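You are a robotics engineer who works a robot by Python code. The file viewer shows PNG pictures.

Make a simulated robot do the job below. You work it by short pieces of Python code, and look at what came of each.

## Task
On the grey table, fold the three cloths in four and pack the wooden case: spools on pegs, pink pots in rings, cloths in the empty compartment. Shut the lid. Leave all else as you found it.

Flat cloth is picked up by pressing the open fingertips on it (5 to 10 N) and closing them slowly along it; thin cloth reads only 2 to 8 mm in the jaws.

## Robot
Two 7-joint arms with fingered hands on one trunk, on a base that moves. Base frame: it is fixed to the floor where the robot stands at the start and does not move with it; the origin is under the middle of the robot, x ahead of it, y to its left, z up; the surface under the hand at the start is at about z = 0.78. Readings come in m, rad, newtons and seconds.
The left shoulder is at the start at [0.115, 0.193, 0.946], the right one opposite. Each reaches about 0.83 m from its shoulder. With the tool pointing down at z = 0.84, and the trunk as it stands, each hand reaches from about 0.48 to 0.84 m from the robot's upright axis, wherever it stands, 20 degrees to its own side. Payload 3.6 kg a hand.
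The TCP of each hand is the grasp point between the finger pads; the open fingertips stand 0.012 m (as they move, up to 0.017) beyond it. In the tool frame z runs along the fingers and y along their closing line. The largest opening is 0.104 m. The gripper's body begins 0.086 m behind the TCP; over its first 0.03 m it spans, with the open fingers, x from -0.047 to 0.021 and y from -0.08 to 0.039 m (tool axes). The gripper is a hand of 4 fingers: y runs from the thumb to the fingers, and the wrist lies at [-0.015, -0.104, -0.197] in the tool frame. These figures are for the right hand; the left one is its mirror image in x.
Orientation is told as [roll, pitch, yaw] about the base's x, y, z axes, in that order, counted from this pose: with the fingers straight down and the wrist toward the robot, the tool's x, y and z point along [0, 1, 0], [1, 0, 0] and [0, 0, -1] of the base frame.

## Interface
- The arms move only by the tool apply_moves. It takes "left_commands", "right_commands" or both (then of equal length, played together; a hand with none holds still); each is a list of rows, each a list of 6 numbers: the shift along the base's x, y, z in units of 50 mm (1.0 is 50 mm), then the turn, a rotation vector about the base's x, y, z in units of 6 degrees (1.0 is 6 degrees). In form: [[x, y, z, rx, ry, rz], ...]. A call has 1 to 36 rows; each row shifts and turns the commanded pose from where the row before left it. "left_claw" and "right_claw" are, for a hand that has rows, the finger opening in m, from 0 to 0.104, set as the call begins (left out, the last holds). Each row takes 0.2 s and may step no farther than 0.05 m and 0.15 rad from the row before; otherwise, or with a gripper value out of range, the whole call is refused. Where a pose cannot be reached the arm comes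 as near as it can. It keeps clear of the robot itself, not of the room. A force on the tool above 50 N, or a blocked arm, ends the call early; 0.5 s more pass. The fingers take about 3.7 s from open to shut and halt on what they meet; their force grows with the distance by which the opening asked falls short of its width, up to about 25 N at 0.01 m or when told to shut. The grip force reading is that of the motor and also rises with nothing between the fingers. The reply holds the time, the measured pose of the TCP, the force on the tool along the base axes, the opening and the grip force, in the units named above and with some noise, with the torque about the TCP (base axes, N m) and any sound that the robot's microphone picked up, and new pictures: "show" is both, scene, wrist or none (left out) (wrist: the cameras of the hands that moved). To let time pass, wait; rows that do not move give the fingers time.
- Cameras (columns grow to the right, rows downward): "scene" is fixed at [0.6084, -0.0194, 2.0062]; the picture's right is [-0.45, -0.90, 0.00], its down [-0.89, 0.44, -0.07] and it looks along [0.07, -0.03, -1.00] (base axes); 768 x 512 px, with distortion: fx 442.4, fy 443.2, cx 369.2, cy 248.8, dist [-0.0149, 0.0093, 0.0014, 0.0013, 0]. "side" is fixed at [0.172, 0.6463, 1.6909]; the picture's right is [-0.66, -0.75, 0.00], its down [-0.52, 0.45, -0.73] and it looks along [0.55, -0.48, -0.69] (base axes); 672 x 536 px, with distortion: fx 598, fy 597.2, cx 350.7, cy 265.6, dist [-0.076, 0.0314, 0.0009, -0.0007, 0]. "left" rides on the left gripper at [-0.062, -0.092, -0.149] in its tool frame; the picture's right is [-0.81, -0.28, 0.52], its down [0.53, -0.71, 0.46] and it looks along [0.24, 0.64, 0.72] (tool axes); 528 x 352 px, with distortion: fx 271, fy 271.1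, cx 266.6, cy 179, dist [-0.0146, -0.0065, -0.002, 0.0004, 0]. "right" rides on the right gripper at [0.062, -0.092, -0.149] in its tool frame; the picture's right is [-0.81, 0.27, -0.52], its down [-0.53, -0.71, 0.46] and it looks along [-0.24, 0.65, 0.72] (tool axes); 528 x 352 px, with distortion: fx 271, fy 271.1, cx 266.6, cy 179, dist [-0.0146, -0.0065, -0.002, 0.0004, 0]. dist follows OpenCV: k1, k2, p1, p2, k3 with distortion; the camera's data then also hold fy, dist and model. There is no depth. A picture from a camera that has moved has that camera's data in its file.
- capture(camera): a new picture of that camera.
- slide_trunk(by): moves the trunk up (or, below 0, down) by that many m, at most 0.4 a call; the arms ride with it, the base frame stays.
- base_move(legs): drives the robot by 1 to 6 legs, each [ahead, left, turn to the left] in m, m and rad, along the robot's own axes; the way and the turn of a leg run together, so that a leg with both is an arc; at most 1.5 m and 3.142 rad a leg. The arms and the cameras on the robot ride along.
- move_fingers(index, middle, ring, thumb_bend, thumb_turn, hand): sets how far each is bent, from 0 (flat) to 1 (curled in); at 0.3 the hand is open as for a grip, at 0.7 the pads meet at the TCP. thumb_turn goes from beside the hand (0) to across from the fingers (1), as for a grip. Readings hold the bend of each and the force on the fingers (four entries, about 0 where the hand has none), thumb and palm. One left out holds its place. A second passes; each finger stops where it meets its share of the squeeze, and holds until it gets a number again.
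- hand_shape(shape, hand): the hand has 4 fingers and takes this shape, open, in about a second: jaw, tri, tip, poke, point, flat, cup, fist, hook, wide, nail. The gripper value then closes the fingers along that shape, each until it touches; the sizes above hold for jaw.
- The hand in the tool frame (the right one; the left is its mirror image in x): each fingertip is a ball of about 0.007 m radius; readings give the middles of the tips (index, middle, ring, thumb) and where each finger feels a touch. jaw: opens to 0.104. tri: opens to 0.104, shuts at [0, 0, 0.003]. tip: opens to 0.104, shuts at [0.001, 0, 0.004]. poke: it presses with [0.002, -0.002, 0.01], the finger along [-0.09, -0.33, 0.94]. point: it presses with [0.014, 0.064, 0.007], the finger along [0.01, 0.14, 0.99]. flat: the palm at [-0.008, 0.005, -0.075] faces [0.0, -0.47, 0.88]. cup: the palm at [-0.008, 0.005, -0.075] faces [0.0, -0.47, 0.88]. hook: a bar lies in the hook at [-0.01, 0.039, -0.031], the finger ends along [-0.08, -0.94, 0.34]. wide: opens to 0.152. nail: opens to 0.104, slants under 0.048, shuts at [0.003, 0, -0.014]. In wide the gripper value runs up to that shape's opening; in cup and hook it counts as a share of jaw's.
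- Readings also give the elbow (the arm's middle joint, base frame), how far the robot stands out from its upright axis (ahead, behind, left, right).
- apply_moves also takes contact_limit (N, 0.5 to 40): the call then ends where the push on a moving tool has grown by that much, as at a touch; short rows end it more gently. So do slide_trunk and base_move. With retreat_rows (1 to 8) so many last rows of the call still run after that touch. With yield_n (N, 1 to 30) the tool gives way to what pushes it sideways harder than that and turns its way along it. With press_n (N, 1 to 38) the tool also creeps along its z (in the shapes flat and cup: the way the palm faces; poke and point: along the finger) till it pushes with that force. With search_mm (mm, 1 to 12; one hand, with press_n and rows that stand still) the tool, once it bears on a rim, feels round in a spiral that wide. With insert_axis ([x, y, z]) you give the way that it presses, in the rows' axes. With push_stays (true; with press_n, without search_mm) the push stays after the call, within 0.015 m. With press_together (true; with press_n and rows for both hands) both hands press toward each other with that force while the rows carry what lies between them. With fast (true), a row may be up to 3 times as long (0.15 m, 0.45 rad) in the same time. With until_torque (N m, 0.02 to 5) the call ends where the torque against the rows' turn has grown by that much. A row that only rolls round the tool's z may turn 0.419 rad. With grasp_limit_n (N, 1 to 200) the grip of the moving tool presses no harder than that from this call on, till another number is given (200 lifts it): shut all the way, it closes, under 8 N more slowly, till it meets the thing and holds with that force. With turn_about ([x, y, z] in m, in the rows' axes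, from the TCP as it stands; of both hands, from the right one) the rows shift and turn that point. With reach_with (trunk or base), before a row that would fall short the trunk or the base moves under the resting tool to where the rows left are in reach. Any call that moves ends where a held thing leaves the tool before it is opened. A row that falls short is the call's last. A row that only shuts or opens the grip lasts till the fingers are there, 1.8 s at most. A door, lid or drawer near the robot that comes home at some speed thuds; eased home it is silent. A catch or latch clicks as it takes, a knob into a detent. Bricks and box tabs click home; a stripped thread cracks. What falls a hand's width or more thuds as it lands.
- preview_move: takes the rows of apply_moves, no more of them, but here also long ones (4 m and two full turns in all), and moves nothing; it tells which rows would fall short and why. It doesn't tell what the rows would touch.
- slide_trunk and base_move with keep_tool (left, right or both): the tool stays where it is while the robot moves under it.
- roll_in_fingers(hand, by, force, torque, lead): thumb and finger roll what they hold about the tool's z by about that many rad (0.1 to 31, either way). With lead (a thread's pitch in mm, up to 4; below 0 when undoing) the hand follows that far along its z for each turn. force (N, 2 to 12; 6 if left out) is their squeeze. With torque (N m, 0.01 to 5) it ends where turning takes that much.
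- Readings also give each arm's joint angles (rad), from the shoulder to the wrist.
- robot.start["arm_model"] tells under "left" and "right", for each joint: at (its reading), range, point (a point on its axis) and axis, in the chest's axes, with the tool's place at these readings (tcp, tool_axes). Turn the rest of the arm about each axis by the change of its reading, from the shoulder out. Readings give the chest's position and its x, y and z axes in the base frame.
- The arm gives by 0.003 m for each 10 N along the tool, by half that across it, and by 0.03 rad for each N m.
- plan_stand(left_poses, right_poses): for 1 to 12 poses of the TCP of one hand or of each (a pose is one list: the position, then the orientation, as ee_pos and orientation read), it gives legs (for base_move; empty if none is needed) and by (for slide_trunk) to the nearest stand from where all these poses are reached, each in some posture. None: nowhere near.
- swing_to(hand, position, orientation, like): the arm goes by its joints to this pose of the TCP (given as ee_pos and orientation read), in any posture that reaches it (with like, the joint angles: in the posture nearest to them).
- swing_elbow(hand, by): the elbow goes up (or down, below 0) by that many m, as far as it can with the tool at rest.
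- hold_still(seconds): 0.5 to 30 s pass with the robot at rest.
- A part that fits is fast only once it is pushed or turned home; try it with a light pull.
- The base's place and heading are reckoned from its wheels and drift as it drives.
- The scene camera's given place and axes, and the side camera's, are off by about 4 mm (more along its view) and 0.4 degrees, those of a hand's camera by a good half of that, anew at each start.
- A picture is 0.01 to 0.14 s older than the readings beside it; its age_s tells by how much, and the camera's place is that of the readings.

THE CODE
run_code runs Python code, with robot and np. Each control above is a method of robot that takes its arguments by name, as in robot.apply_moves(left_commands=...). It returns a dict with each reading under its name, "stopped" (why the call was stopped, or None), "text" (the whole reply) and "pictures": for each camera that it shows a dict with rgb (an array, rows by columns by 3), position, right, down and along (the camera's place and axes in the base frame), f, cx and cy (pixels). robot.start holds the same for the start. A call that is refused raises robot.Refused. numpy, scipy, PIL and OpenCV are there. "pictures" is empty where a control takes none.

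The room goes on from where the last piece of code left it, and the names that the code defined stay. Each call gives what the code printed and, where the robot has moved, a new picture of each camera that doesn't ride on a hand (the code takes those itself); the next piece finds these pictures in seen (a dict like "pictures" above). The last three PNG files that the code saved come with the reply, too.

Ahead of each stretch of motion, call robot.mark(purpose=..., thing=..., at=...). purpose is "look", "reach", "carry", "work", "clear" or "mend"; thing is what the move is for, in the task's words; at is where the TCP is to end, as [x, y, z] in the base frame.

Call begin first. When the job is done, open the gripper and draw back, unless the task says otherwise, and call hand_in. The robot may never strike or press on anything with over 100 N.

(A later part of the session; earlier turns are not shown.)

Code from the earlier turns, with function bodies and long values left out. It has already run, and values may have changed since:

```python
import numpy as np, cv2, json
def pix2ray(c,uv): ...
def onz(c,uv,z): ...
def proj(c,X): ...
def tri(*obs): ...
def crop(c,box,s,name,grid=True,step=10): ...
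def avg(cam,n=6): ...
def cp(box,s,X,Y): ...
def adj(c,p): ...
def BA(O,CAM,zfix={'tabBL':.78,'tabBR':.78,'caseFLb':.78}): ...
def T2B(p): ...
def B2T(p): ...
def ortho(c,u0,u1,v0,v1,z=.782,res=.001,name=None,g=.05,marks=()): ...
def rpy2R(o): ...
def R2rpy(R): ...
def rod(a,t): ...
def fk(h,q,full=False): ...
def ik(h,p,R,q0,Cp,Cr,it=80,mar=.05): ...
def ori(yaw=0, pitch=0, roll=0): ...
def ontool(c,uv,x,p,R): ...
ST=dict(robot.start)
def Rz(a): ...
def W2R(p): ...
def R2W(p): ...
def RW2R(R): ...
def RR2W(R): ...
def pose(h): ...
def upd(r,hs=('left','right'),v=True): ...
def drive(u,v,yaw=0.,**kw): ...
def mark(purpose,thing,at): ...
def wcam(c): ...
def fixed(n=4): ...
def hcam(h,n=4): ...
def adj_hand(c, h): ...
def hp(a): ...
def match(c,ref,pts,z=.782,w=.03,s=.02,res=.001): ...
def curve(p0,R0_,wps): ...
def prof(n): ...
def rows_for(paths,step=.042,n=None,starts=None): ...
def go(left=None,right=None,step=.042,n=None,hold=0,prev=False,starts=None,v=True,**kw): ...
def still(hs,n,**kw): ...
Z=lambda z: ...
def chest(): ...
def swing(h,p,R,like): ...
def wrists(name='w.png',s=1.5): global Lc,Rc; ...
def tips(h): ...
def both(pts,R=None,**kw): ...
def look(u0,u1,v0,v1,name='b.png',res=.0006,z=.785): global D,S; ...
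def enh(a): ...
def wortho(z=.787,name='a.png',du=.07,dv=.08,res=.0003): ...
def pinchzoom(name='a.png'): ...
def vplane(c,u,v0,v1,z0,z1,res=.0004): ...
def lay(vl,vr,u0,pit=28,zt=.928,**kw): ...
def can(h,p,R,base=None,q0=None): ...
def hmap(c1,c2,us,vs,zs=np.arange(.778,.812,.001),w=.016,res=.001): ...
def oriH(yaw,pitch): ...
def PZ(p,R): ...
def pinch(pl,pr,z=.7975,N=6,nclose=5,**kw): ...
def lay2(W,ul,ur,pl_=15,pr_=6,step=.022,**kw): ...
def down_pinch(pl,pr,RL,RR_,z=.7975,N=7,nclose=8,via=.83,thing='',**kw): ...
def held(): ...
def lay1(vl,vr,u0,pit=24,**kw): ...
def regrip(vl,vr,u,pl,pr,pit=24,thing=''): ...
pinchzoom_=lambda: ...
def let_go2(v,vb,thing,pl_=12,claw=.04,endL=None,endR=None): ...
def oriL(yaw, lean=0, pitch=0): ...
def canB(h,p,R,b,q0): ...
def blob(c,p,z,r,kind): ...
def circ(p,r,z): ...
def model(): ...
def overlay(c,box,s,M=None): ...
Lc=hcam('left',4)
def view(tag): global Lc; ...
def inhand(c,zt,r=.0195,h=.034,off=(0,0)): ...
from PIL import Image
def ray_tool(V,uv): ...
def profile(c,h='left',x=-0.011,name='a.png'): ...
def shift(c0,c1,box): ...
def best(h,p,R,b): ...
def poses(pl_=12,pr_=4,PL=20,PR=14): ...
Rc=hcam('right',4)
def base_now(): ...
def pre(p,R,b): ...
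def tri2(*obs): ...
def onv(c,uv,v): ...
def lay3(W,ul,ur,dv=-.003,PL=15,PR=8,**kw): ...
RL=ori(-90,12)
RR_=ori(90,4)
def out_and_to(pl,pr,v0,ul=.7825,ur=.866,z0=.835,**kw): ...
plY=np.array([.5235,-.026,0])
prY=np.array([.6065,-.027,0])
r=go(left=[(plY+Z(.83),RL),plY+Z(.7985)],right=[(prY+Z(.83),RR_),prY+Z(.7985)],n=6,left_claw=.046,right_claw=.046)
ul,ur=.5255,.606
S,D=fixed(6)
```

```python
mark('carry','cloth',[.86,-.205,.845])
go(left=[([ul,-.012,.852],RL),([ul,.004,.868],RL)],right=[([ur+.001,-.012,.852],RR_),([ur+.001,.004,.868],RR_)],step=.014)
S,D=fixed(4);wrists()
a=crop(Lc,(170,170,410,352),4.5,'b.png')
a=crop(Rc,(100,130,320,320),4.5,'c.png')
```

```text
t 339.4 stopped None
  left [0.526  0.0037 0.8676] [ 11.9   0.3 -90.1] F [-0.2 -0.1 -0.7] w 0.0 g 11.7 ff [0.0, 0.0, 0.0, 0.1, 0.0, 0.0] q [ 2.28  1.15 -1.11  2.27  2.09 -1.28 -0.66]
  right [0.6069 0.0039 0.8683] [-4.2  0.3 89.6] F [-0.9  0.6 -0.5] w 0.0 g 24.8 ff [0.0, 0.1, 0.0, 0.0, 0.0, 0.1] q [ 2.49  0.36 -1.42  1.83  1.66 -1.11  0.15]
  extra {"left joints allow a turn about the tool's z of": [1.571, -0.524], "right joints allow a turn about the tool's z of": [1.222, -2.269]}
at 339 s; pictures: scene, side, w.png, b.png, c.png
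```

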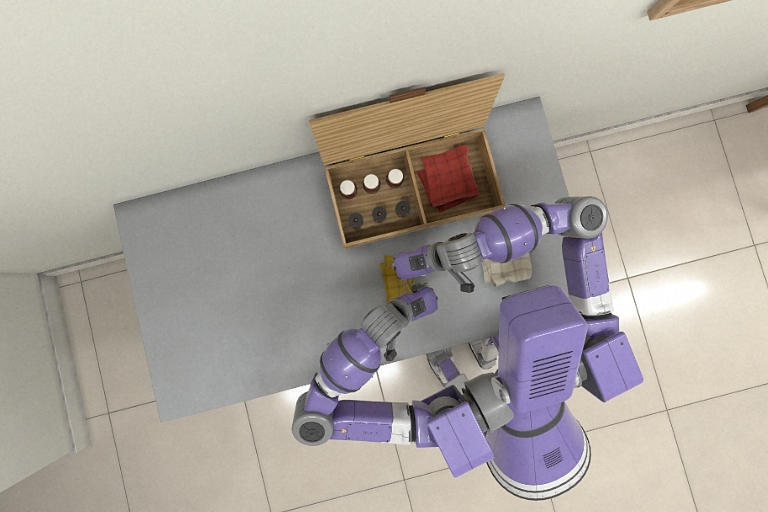

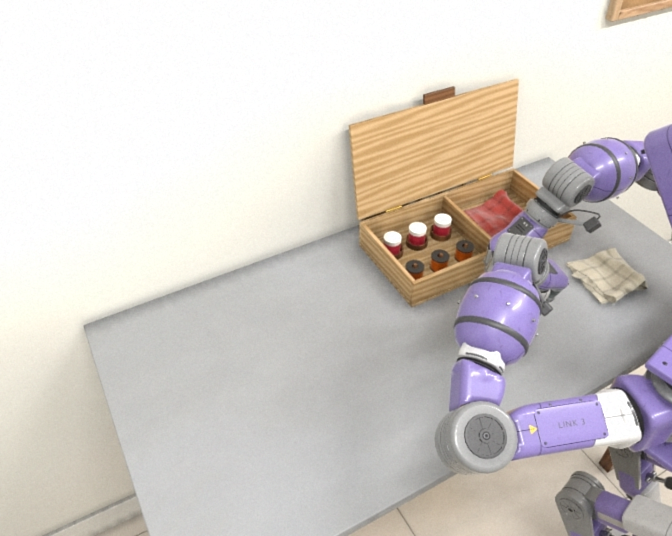

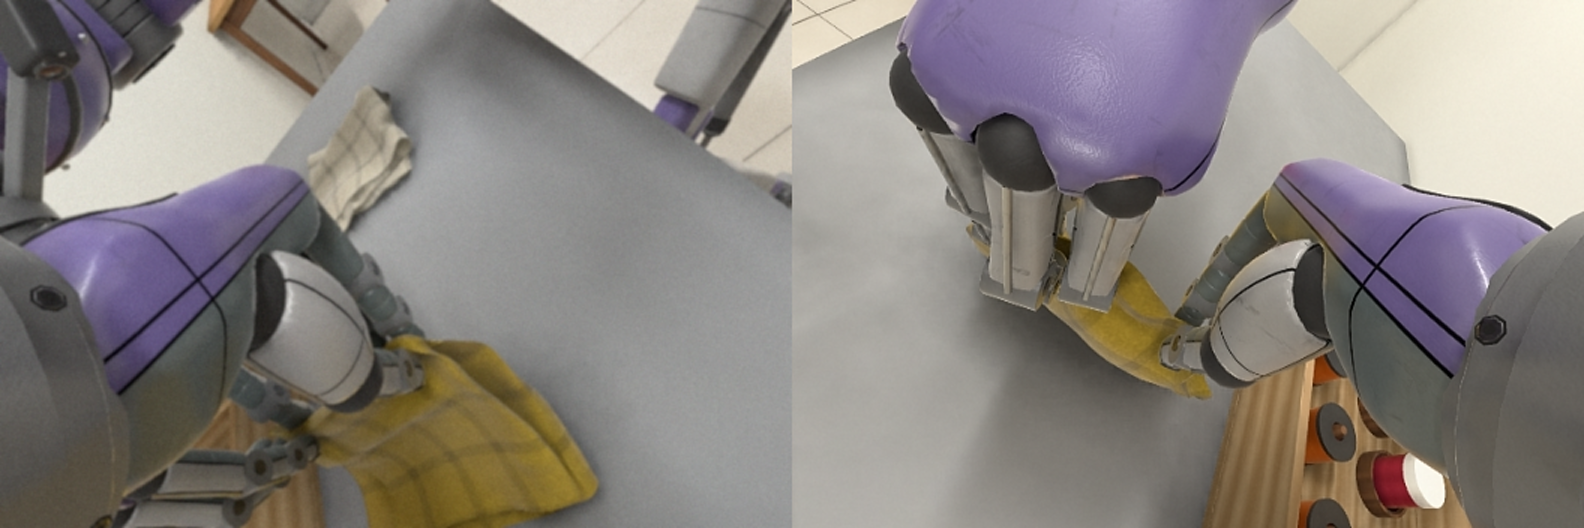

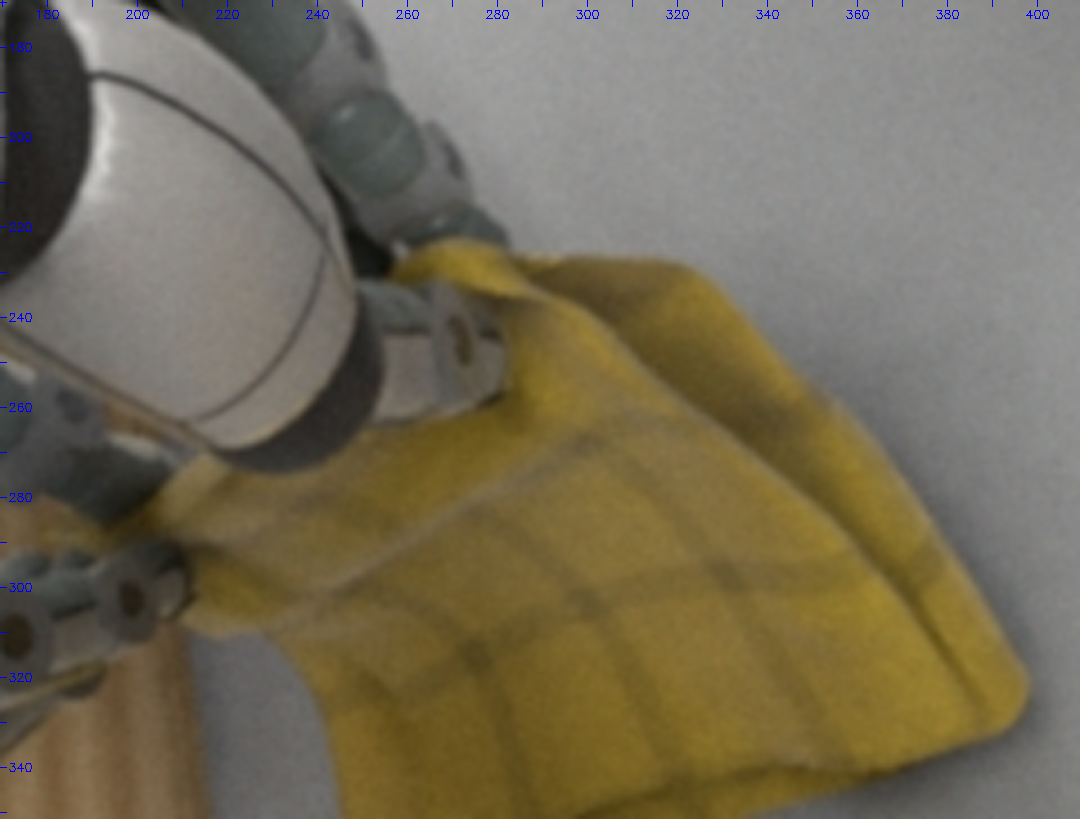

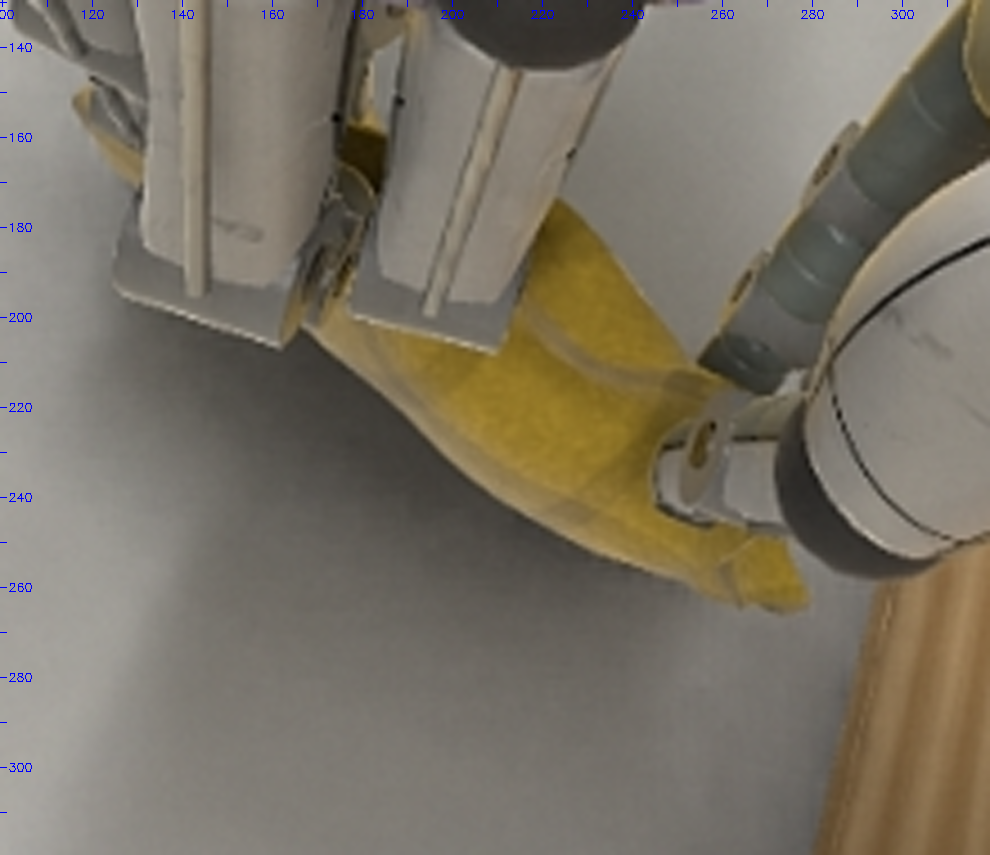

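```python
print(tri2((Lc,(323,229)),(Rc,(116,152))),tri2((Lc,(323,229)),(Rc,(118,149.5))))
print(B2T(onz(Lc,np.array([[398,322],[390,333],[345,341],[330,349]],float),.786)).round(4))
Image.fromarray(np.hstack([ortho(c,0.47,0.67,-0.06,0.12,res=.0004,z=.785,g=.02) for c in(Lc,S)])).save('a.png')
```

```text
(array([0.5016, 0.0117, 0.8396]), [0.0003, 0.0003]) (array([0.5013, 0.0128, 0.8413]), [0.0002, 0.0002])
[[0.5048 0.0735 0.786 ]
 [0.5137 0.0773 0.786 ]
 [0.5484 0.07   0.786 ]
 [0.5633 0.0705 0.786 ]]
at 339 s; pictures: a.png
```

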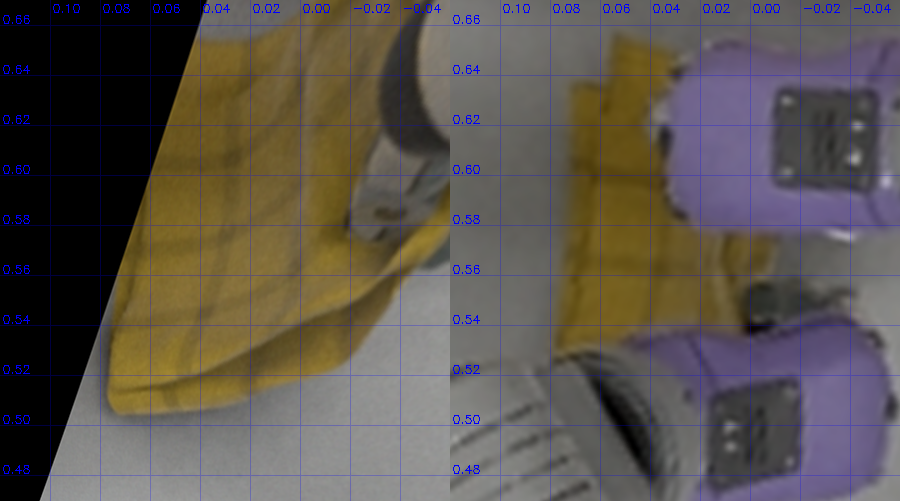

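```python
mark('mend','cloth',[.606,-.034,.808])
go(left=[([ul,-.012,.852],RL),([ul,-.026,.832],RL),([ul,-.035,.808],RL)],right=[([ur+.001,-.012,.852],RR_),([ur+.001,-.026,.832],RR_),([ur+.001,-.035,.808],RR_)],step=.015)
go(left=[([ul,-.035,.812],RL)],right=[([ur+.001,-.035,.812],RR_)],n=4,left_claw=.046,right_claw=.046)
go(left=[([ul+.003,-.028,.835],RL)],right=[([ur+.006,-.028,.835],RR_)],n=3)
S,D=fixed(4);wrists()
Image.fromarray(np.hstack([ortho(c,0.47,0.67,-0.09,0.11,res=.0004,z=.792,g=.02) for c in(Lc,Rc,S)])).save('a.png')
pinchzoom('b.png')
```

```text
t 341.1 stopped None
  left [ 0.5252 -0.0349  0.807 ] [ 11.8  -0.2 -90.1] F [ 0.  -0.2 -0.2] w 0.0 g 11.2 ff [0.0, 0.0, 0.0, 0.0, 0.0, 0.1] q [ 2.19  1.09 -1.23  2.38  1.88 -1.12 -0.56]
  right [ 0.6071 -0.0349  0.8082] [-4.3 -0.2 90.2] F [-1.   0.2 -0.2] w 0.0 g 25.2 ff [0.0, 0.1, 0.1, 0.1, 0.0, 0.0] q [ 2.39  0.51 -1.48  2.    1.54 -1.02  0.16]
  extra {"left joints allow a turn about the tool's z of": [1.571, -0.349], "right joints allow a turn about the tool's z of": [1.222, -2.967]}
t 342.3 stopped None
  left [ 0.5251 -0.0347  0.8125] [ 11.8  -0.2 -90.1] F [-0.4 -0.3 -0.5] w 0.0452 g 0.0 ff [0.1, 0.0, 0.0, 0.0, 0.1, 0.0] q [ 2.2   1.09 -1.22  2.38  1.89 -1.13 -0.56]
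  right [ 0.6071 -0.0351  0.8114] [-3.7  0.1 90.1] F [-0.4  0.6 -0.3] w 0.0468 g 0.0 ff [0.0, 0.1, 0.1, 0.0, 0.1, 0.0] q [ 2.39  0.5  -1.48  1.99  1.57 -1.03  0.15]
  extra {"left joints allow a turn about the tool's z of": [1.571, -0.349], "right joints allow a turn about the tool's z of": [1.222, -2.967]}
t 343.4 stopped None
  left [ 0.5291 -0.0284  0.835 ] [ 12.4   0.2 -89.6] F [-0.   0.1 -0.7] w 0.0454 g 0.2 ff [0.0, 0.1, 0.0, 0.0, 0.0, 0.0] q [ 2.24  1.08 -1.18  2.35  1.95 -1.18 -0.56]
  right [ 0.6124 -0.0281  0.8349] [-4.2 -0.2 89.7] F [-0.6  0.5 -0.5] w 0.0468 g 0.1 ff [0.0, 0.0, 0.0, 0.0, 0.0, 0.0] q [ 2.43  0.48 -1.44  1.95  1.6  -1.07  0.14]
  extra {"left joints allow a turn about the tool's z of": [1.571, -0.349], "right joints allow a turn about the tool's z of": [1.222, -2.967]}
at 343 s; pictures: scene, side, w.png, a.png, b.png
```

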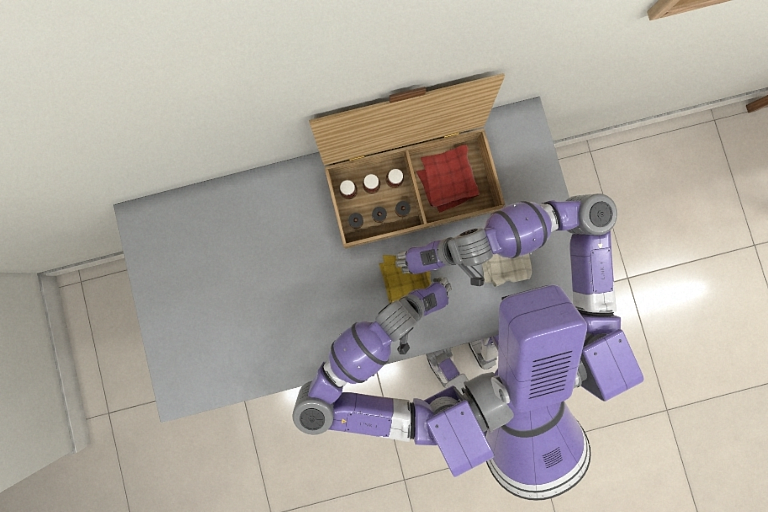

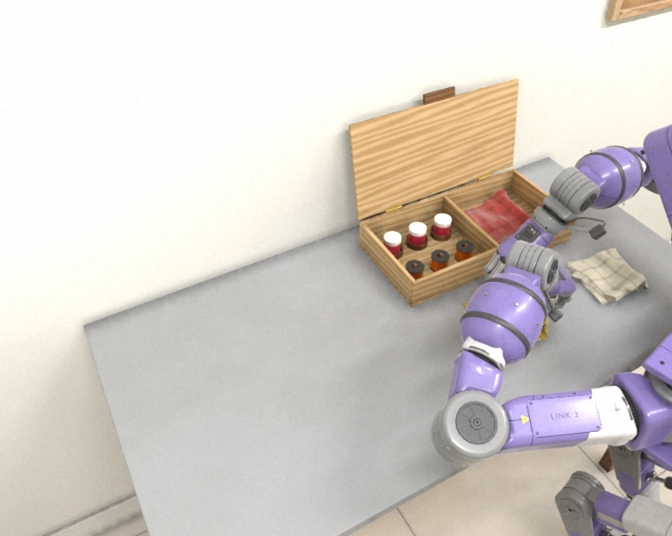

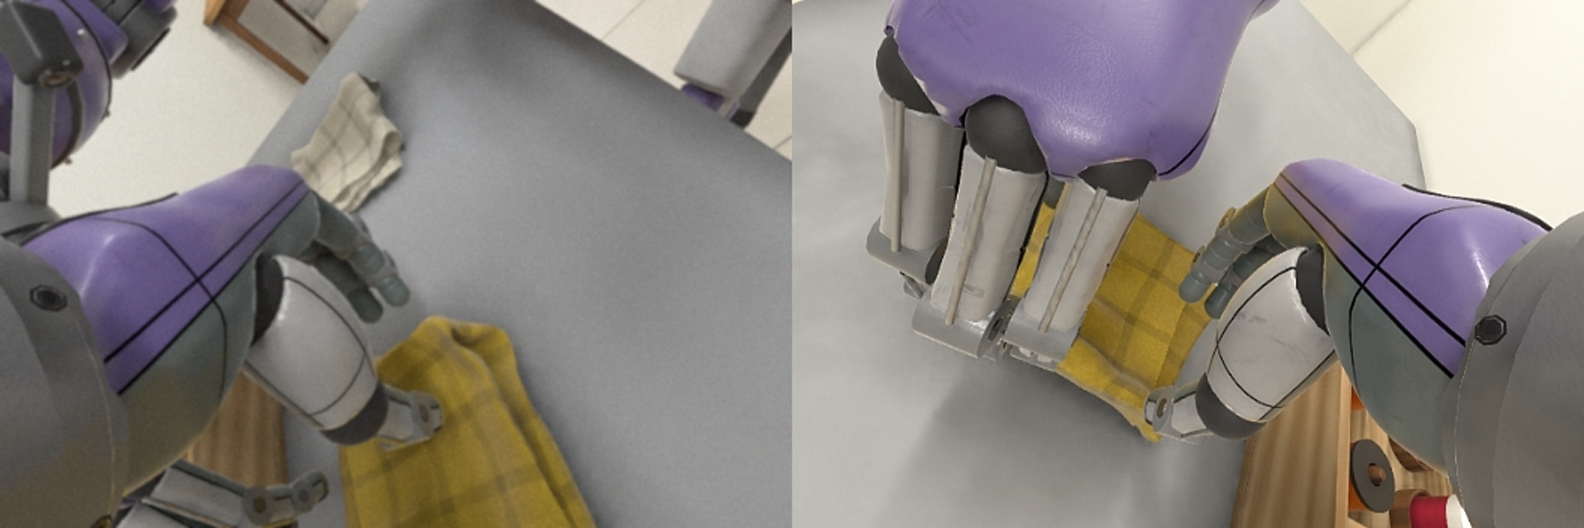

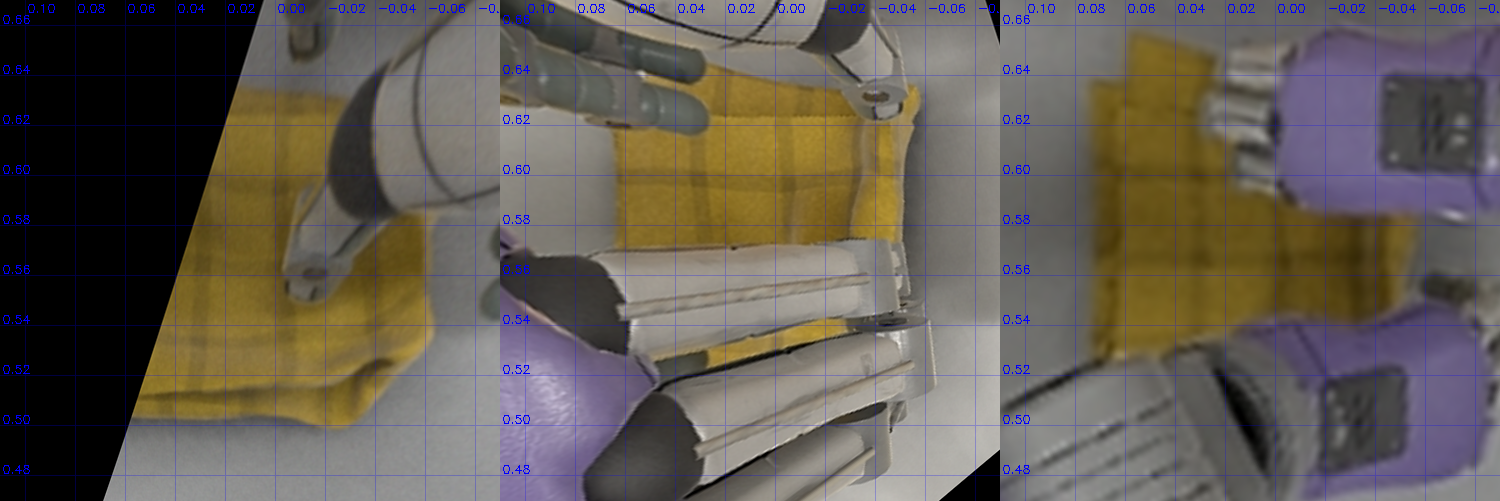

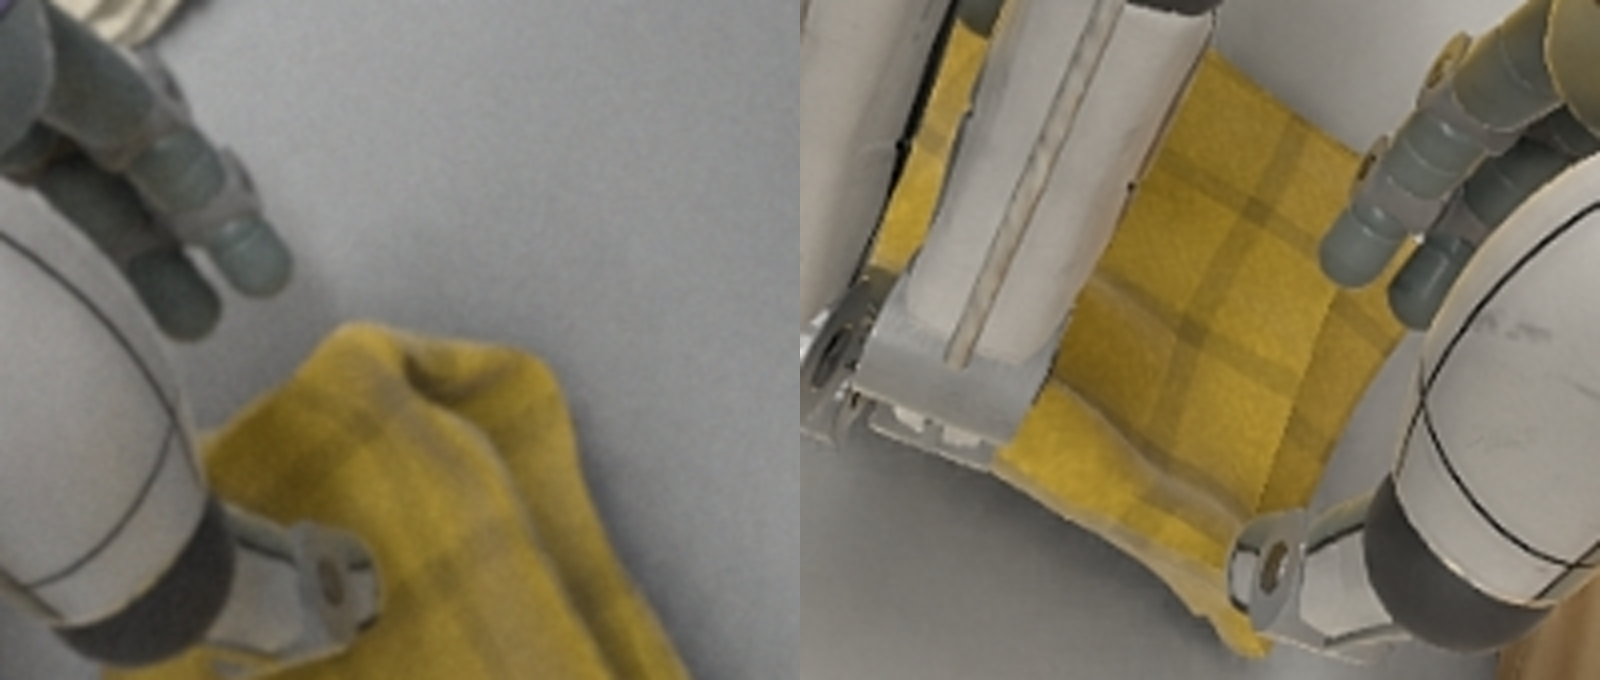

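```python
RL=ori(-90,12);RR5=ori(90,4,5)
plY=np.array([.538,-.044,0]);prY=np.array([.6125,-.043,0])
kw=dict(left=[(plY+Z(.82),RL),plY+Z(.7975)],right=[(prY+Z(.82),RR5),prY+Z(.7975)],n=5)
r=go(**kw,prev=True)
if 'every row' in r['text']:
    mark('mend','cloth',prY+Z(.794))
    go(**kw,left_claw=.04,right_claw=.04)
    wrists();pinchzoom('b.png')
    print(tips('left').round(4),tips('right').round(4))
```

```text
5 every row is in reach
left fingertips at the last pose, as now bent (base frame): [[0.495, -0.182, 0.793], [0.511, -0.185, 0.796], [0.526, -0.189, 0.804], [0.513, -0.123, 0.795]]
right fingertips at the last pose, as now bent (base frame): [[0.579, -0.137, 0.796], [0.596, -0.14, 0.797], [0.611, -0.144, 0.802], [0.573, -0.198, 0.792]]
t 344.9 stopped None
  left [ 0.5379 -0.0436  0.7976] [ 11.9  -0.2 -90.1] F [-0.5 -0.2 -0.5] w 0.0407 g 0.2 ff [0.0, 0.0, 0.0, 0.1, 0.1, 0.1] q [ 2.18  1.04 -1.26  2.35  1.83 -1.1  -0.56]
  right [ 0.6125 -0.043   0.7976] [-3.8 -4.8 89.9] F [-0.7  0.5 -0.4] w 0.0403 g 0.1 ff [0.1, 0.0, 0.0, 0.0, 0.0, 0.1] q [ 2.31  0.59 -1.46  2.05  1.5  -0.95  0.13]
  extra {"left joints allow a turn about the tool's z of": [1.745, -0.349], "right joints allow a turn about the tool's z of": [1.396, -2.967]}
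[[ 0.5322 -0.0702  0.7925]
 [ 0.5496 -0.0707  0.7975]
 [ 0.565  -0.0717  0.8044]
 [ 0.5385 -0.0163  0.7952]] [[ 0.6068 -0.0164  0.7958]
 [ 0.6238 -0.0166  0.7981]
 [ 0.6394 -0.0155  0.8016]
 [ 0.6128 -0.0707  0.7918]]
at 345 s; pictures: scene, side, w.png, b.png
```

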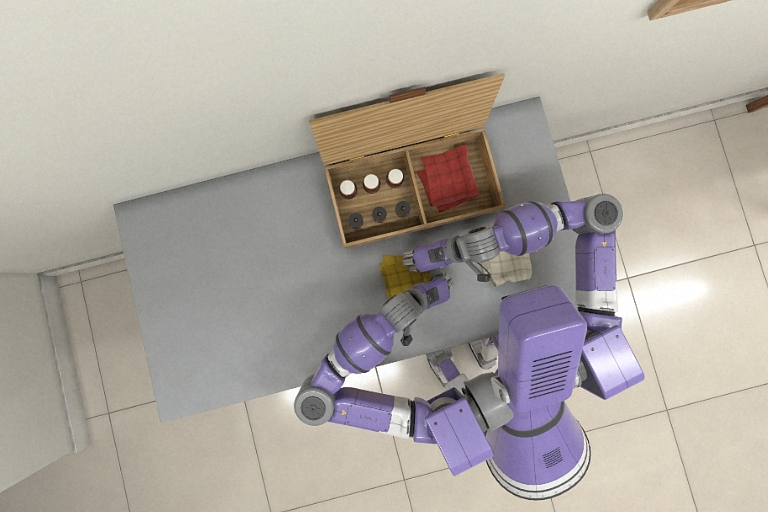

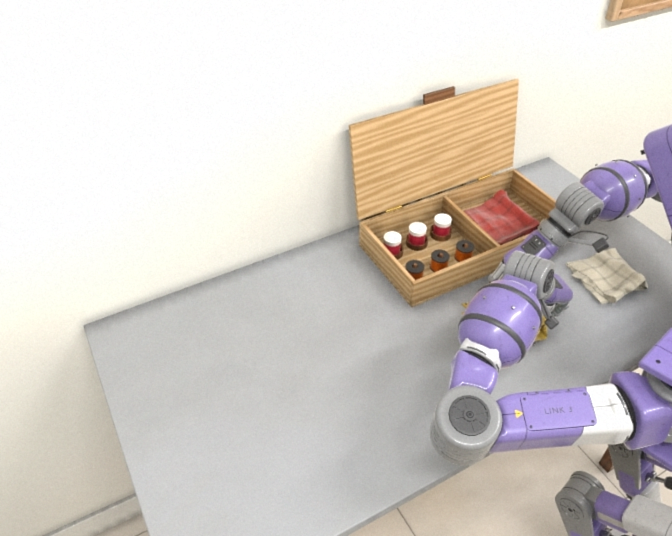

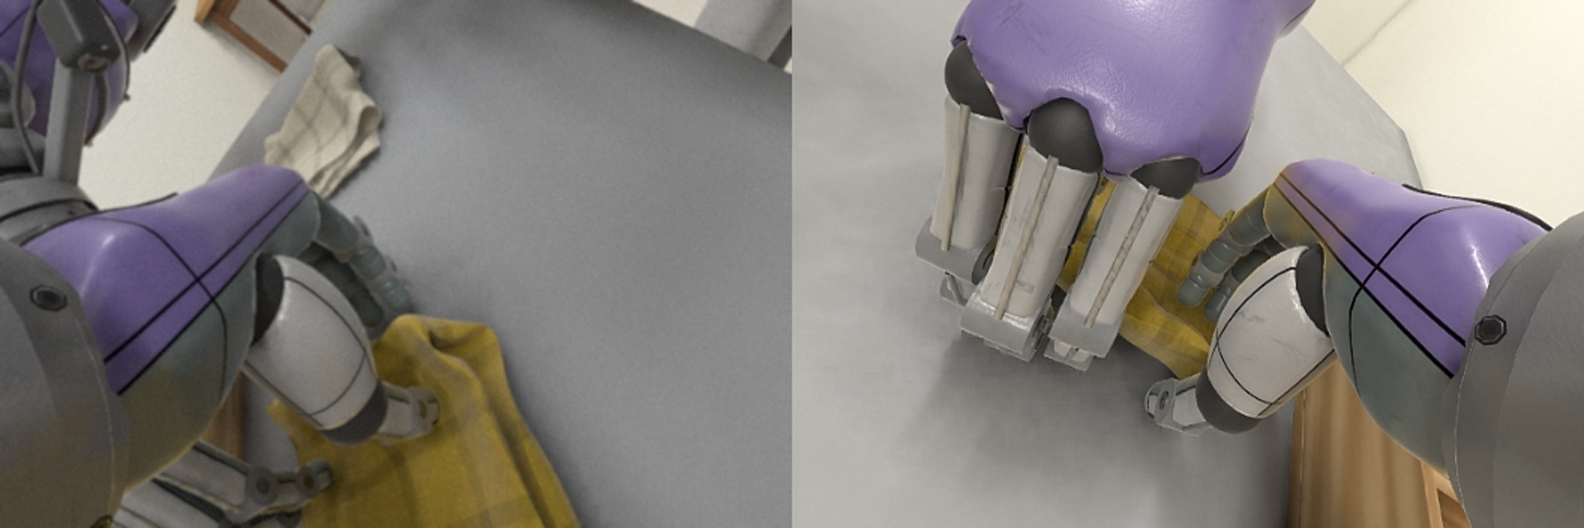

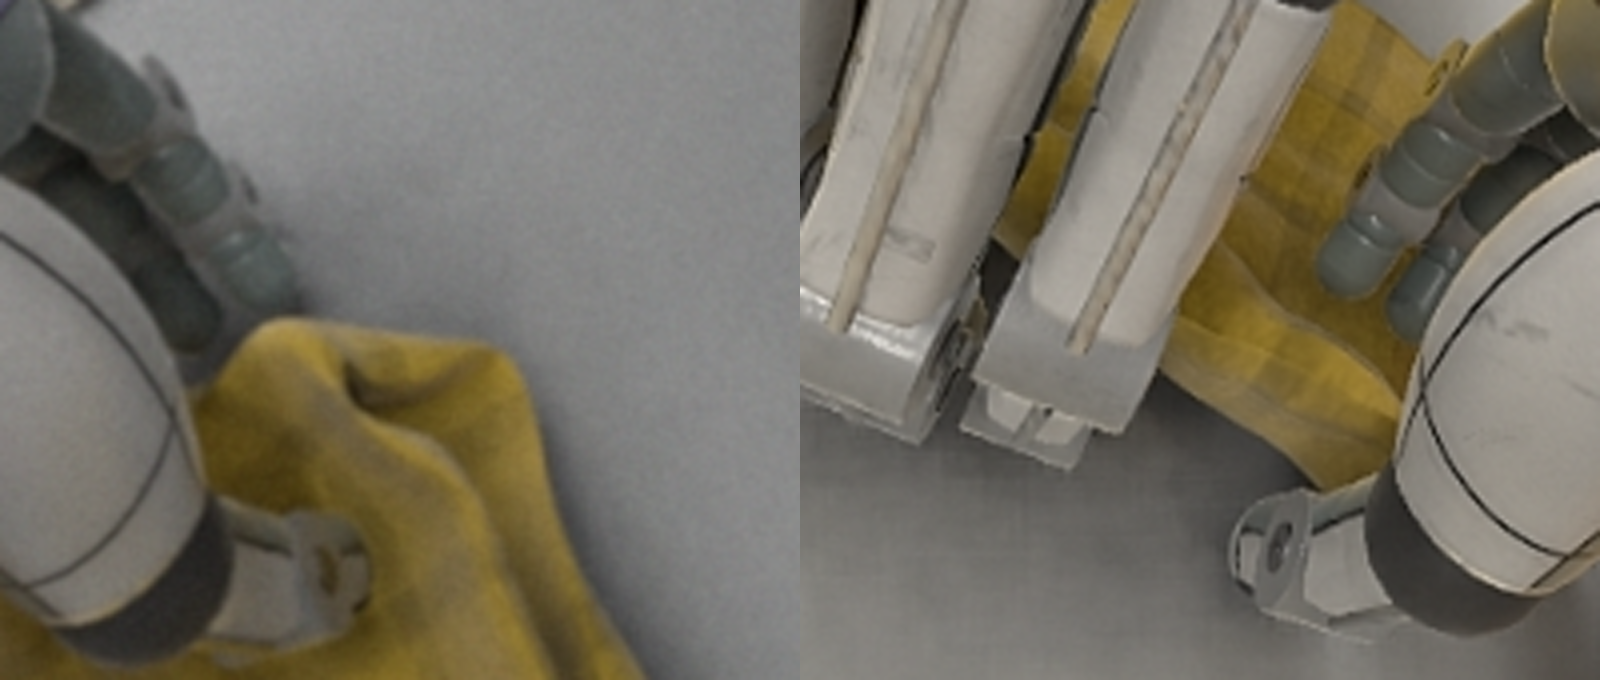

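```python
mark('mend','cloth',prY+[0,.012,.793])
still(('left','right'),4,press_n=6)
def scoop(dv=.012,du=0.,N=6,n=7):
    d=(RW2R(np.eye(3))@np.array([du,dv,0]))/n/.05
    rows=[list(d)+[0,0,0]]*n+[[0]*6]*2
    return upd(robot.apply_moves(left_commands=rows,right_commands=rows,press_n=N,left_claw=0.,right_claw=0.))
scoop()
wrists();pinchzoom('b.png')
```

```text
t 346.2 stopped None
  left [ 0.5384 -0.0437  0.7938] [ 12.   -0.3 -90. ] F [-1.6 -0.2  6.8] w 0.0389 g 0.0 ff [1.8, 0.1, 0.0, 0.0, 0.1, 0.1] q [ 2.17  1.04 -1.26  2.35  1.82 -1.09 -0.56]
  right [ 0.612  -0.0425  0.7951] [-3.9 -4.7 90. ] F [-0.7 -0.2  5.6] w 0.0409 g 0.1 ff [0.0, 0.0, 0.1, 0.1, 5.8, 0.0] q [ 2.31  0.58 -1.46  2.05  1.49 -0.95  0.13]
  extra {'left_mean force': [-0.9, 0.03, 3.14], 'left_touch': [[-0.0109, 0.0288, 0.0122], None, None, None], 'right_mean force': [-0.97, -0.03, 4.44], 'right_touch': [None, None, None, [0.0029, -0.0315, 0.0125]], "left joints allow a turn about the tool's z of": [1.745, -0.349], "right joints allow a turn about the tool's z of": [1.396, -2.967]}
t 348.5 stopped None
  left [ 0.5397 -0.0322  0.7945] [ 12.1  -0.3 -90.1] F [ 1.1 -2.   5.5] w 0.0 g 25.1 ff [1.1, 0.0, 0.0, 0.0, 0.0, 0.0] q [ 2.16  1.07 -1.25  2.34  1.85 -1.1  -0.61]
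  right [ 0.6121 -0.0299  0.7952] [-4.  -5.1 90.1] F [-2.5 -0.5  6.4] w 0.0 g 25.7 ff [0.0, 0.1, 0.1, 0.1, 0.0, 0.0] q [ 2.3   0.55 -1.46  2.02  1.47 -0.95  0.14]
  extra {'left_mean force': [0.09, -2.31, 6.53], 'left_touch': [[-0.0123, 0.0079, 0.0123], None, None, None], 'right_mean force': [-1.32, 1.01, 6.23], "left joints allow a turn about the tool's z of": [1.745, -0.349], "right joints allow a turn about the tool's z of": [1.396, -2.967]}
at 349 s; pictures: scene, side, w.png, b.png
```

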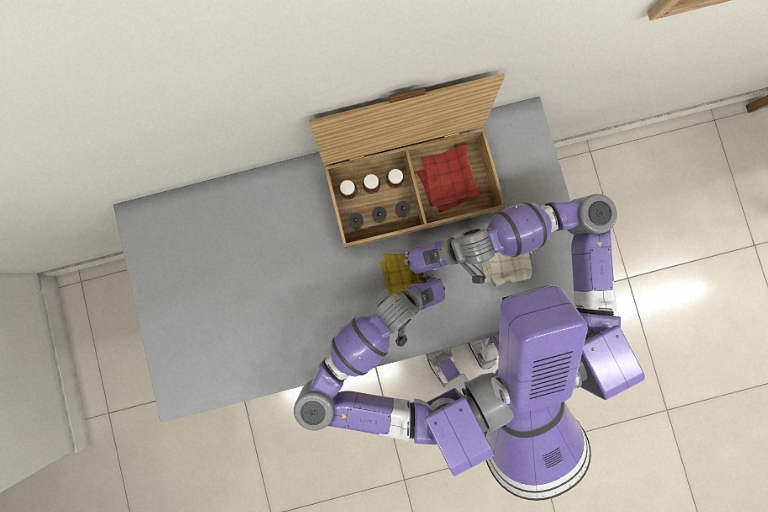

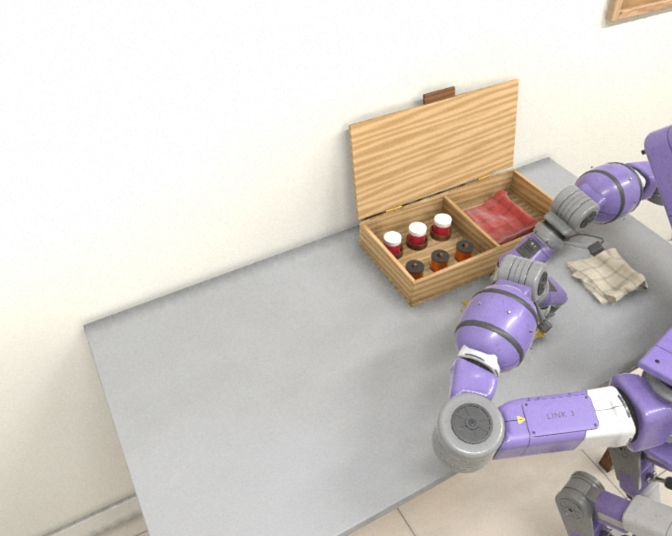

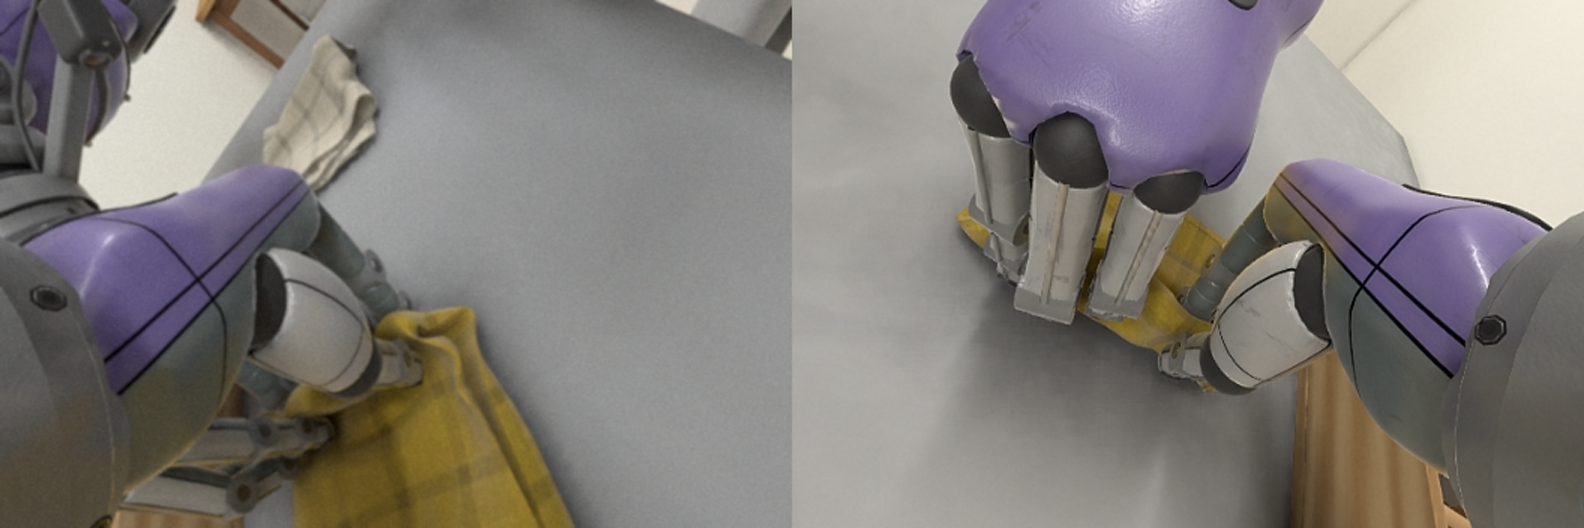

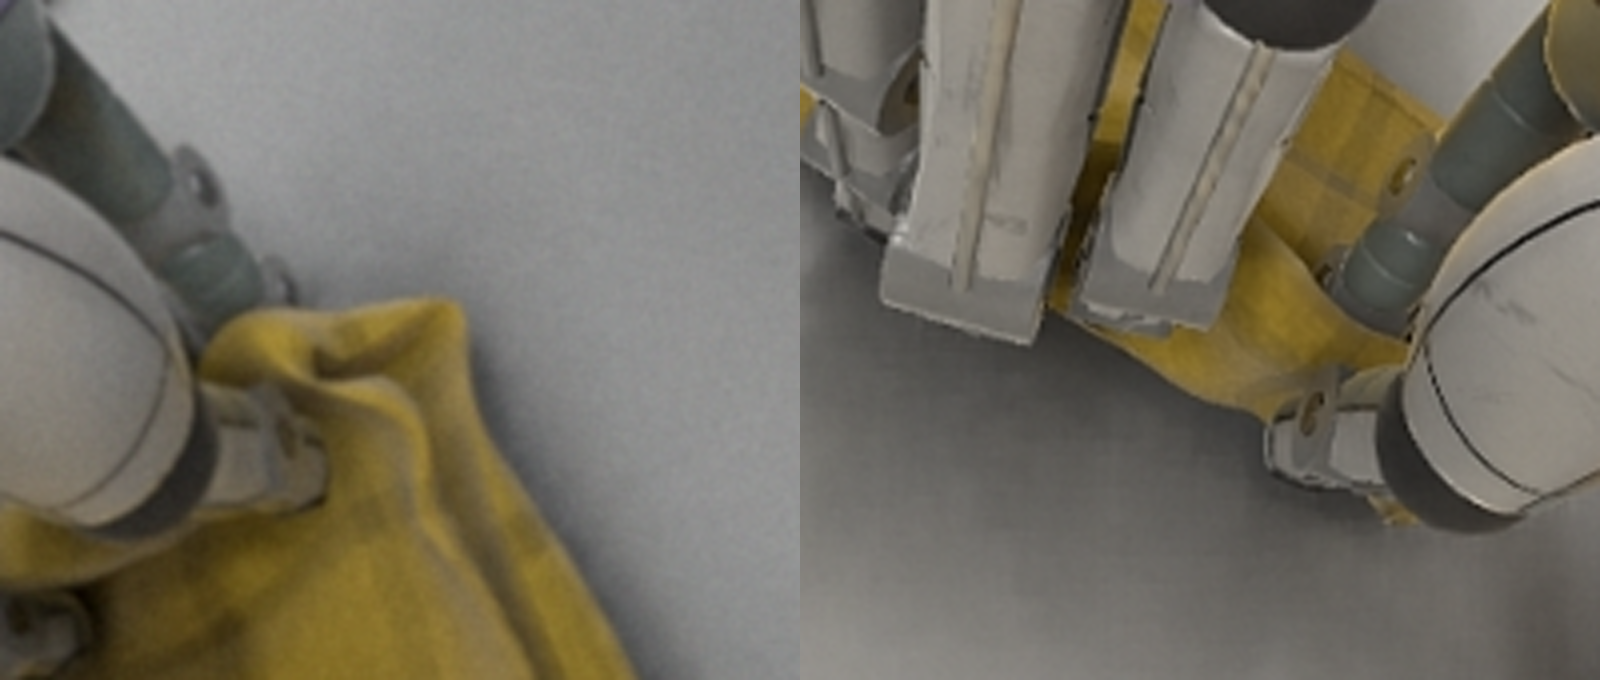

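```python
mark('carry','cloth',[.86,-.205,.845])
ul,ur=.539,.6125
go(left=[([ul,-.028,.83],RL)],right=[([ur,-.026,.83],RR5)],step=.02)
if min(ST['left_gripper_force'],ST['right_gripper_force'])>9:
    go(left=[([ul,-.005,.868],RL),([ul,.018,.905],ori(-90,13)),([ul+.015,.015,.96],ori(-90,15))],right=[([ur,-.004,.868],ori(90,4,4)),([ur,.018,.905],ori(90,6,3)),([ur+.015,.015,.96],ori(90,8,3))],step=.02)
wrists();S,D=fixed(3)
crop(Rc,(30,100,330,330),3.6,'a.png');crop(Lc,(160,170,450,352),3.6,'b.png');
```

```text
t 350.3 stopped None
  left [ 0.539  -0.0269  0.8277] [ 12.    0.2 -90.1] F [ 0.3 -0.3 -0.8] w 0.0 g 11.1 ff [0.1, 0.0, 0.0, 0.1, 0.0, 0.0] q [ 2.22  1.06 -1.19  2.31  1.94 -1.18 -0.6 ]
  right [ 0.6134 -0.0258  0.8264] [-3.8 -4.8 89.9] F [-1.5  0.9 -0.4] w 0.0 g 25.2 ff [0.0, 0.1, 0.1, 0.0, 0.0, 0.1] q [ 2.35  0.52 -1.41  1.99  1.54 -1.    0.13]
  extra {"left joints allow a turn about the tool's z of": [1.745, -0.524], "right joints allow a turn about the tool's z of": [1.396, -2.967]}
t 352.6 stopped None
  left [0.5538 0.0149 0.9598] [ 14.7   0.  -89.8] F [ 0.1 -0.4 -1. ] w 0.0 g 10.9 ff [0.0, 0.1, 0.1, 0.1, 0.0, 0.1] q [ 2.46  1.02 -1.03  2.02  2.19 -1.46 -0.66]
  right [0.627  0.0145 0.9598] [-8.1 -2.8 90.1] F [-1.6  0.6 -0.2] w 0.0 g 25.2 ff [0.0, 0.0, 0.1, 0.0, 0.0, 0.0] q [ 2.59  0.3  -1.28  1.65  1.74 -1.23  0.04]
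  extra {"left joints allow a turn about the tool's z of": [1.571, -2.443], "right joints allow a turn about the tool's z of": [0.873, -1.396]}
at 354 s; pictures: scene, side, w.png, a.png, b.png
```

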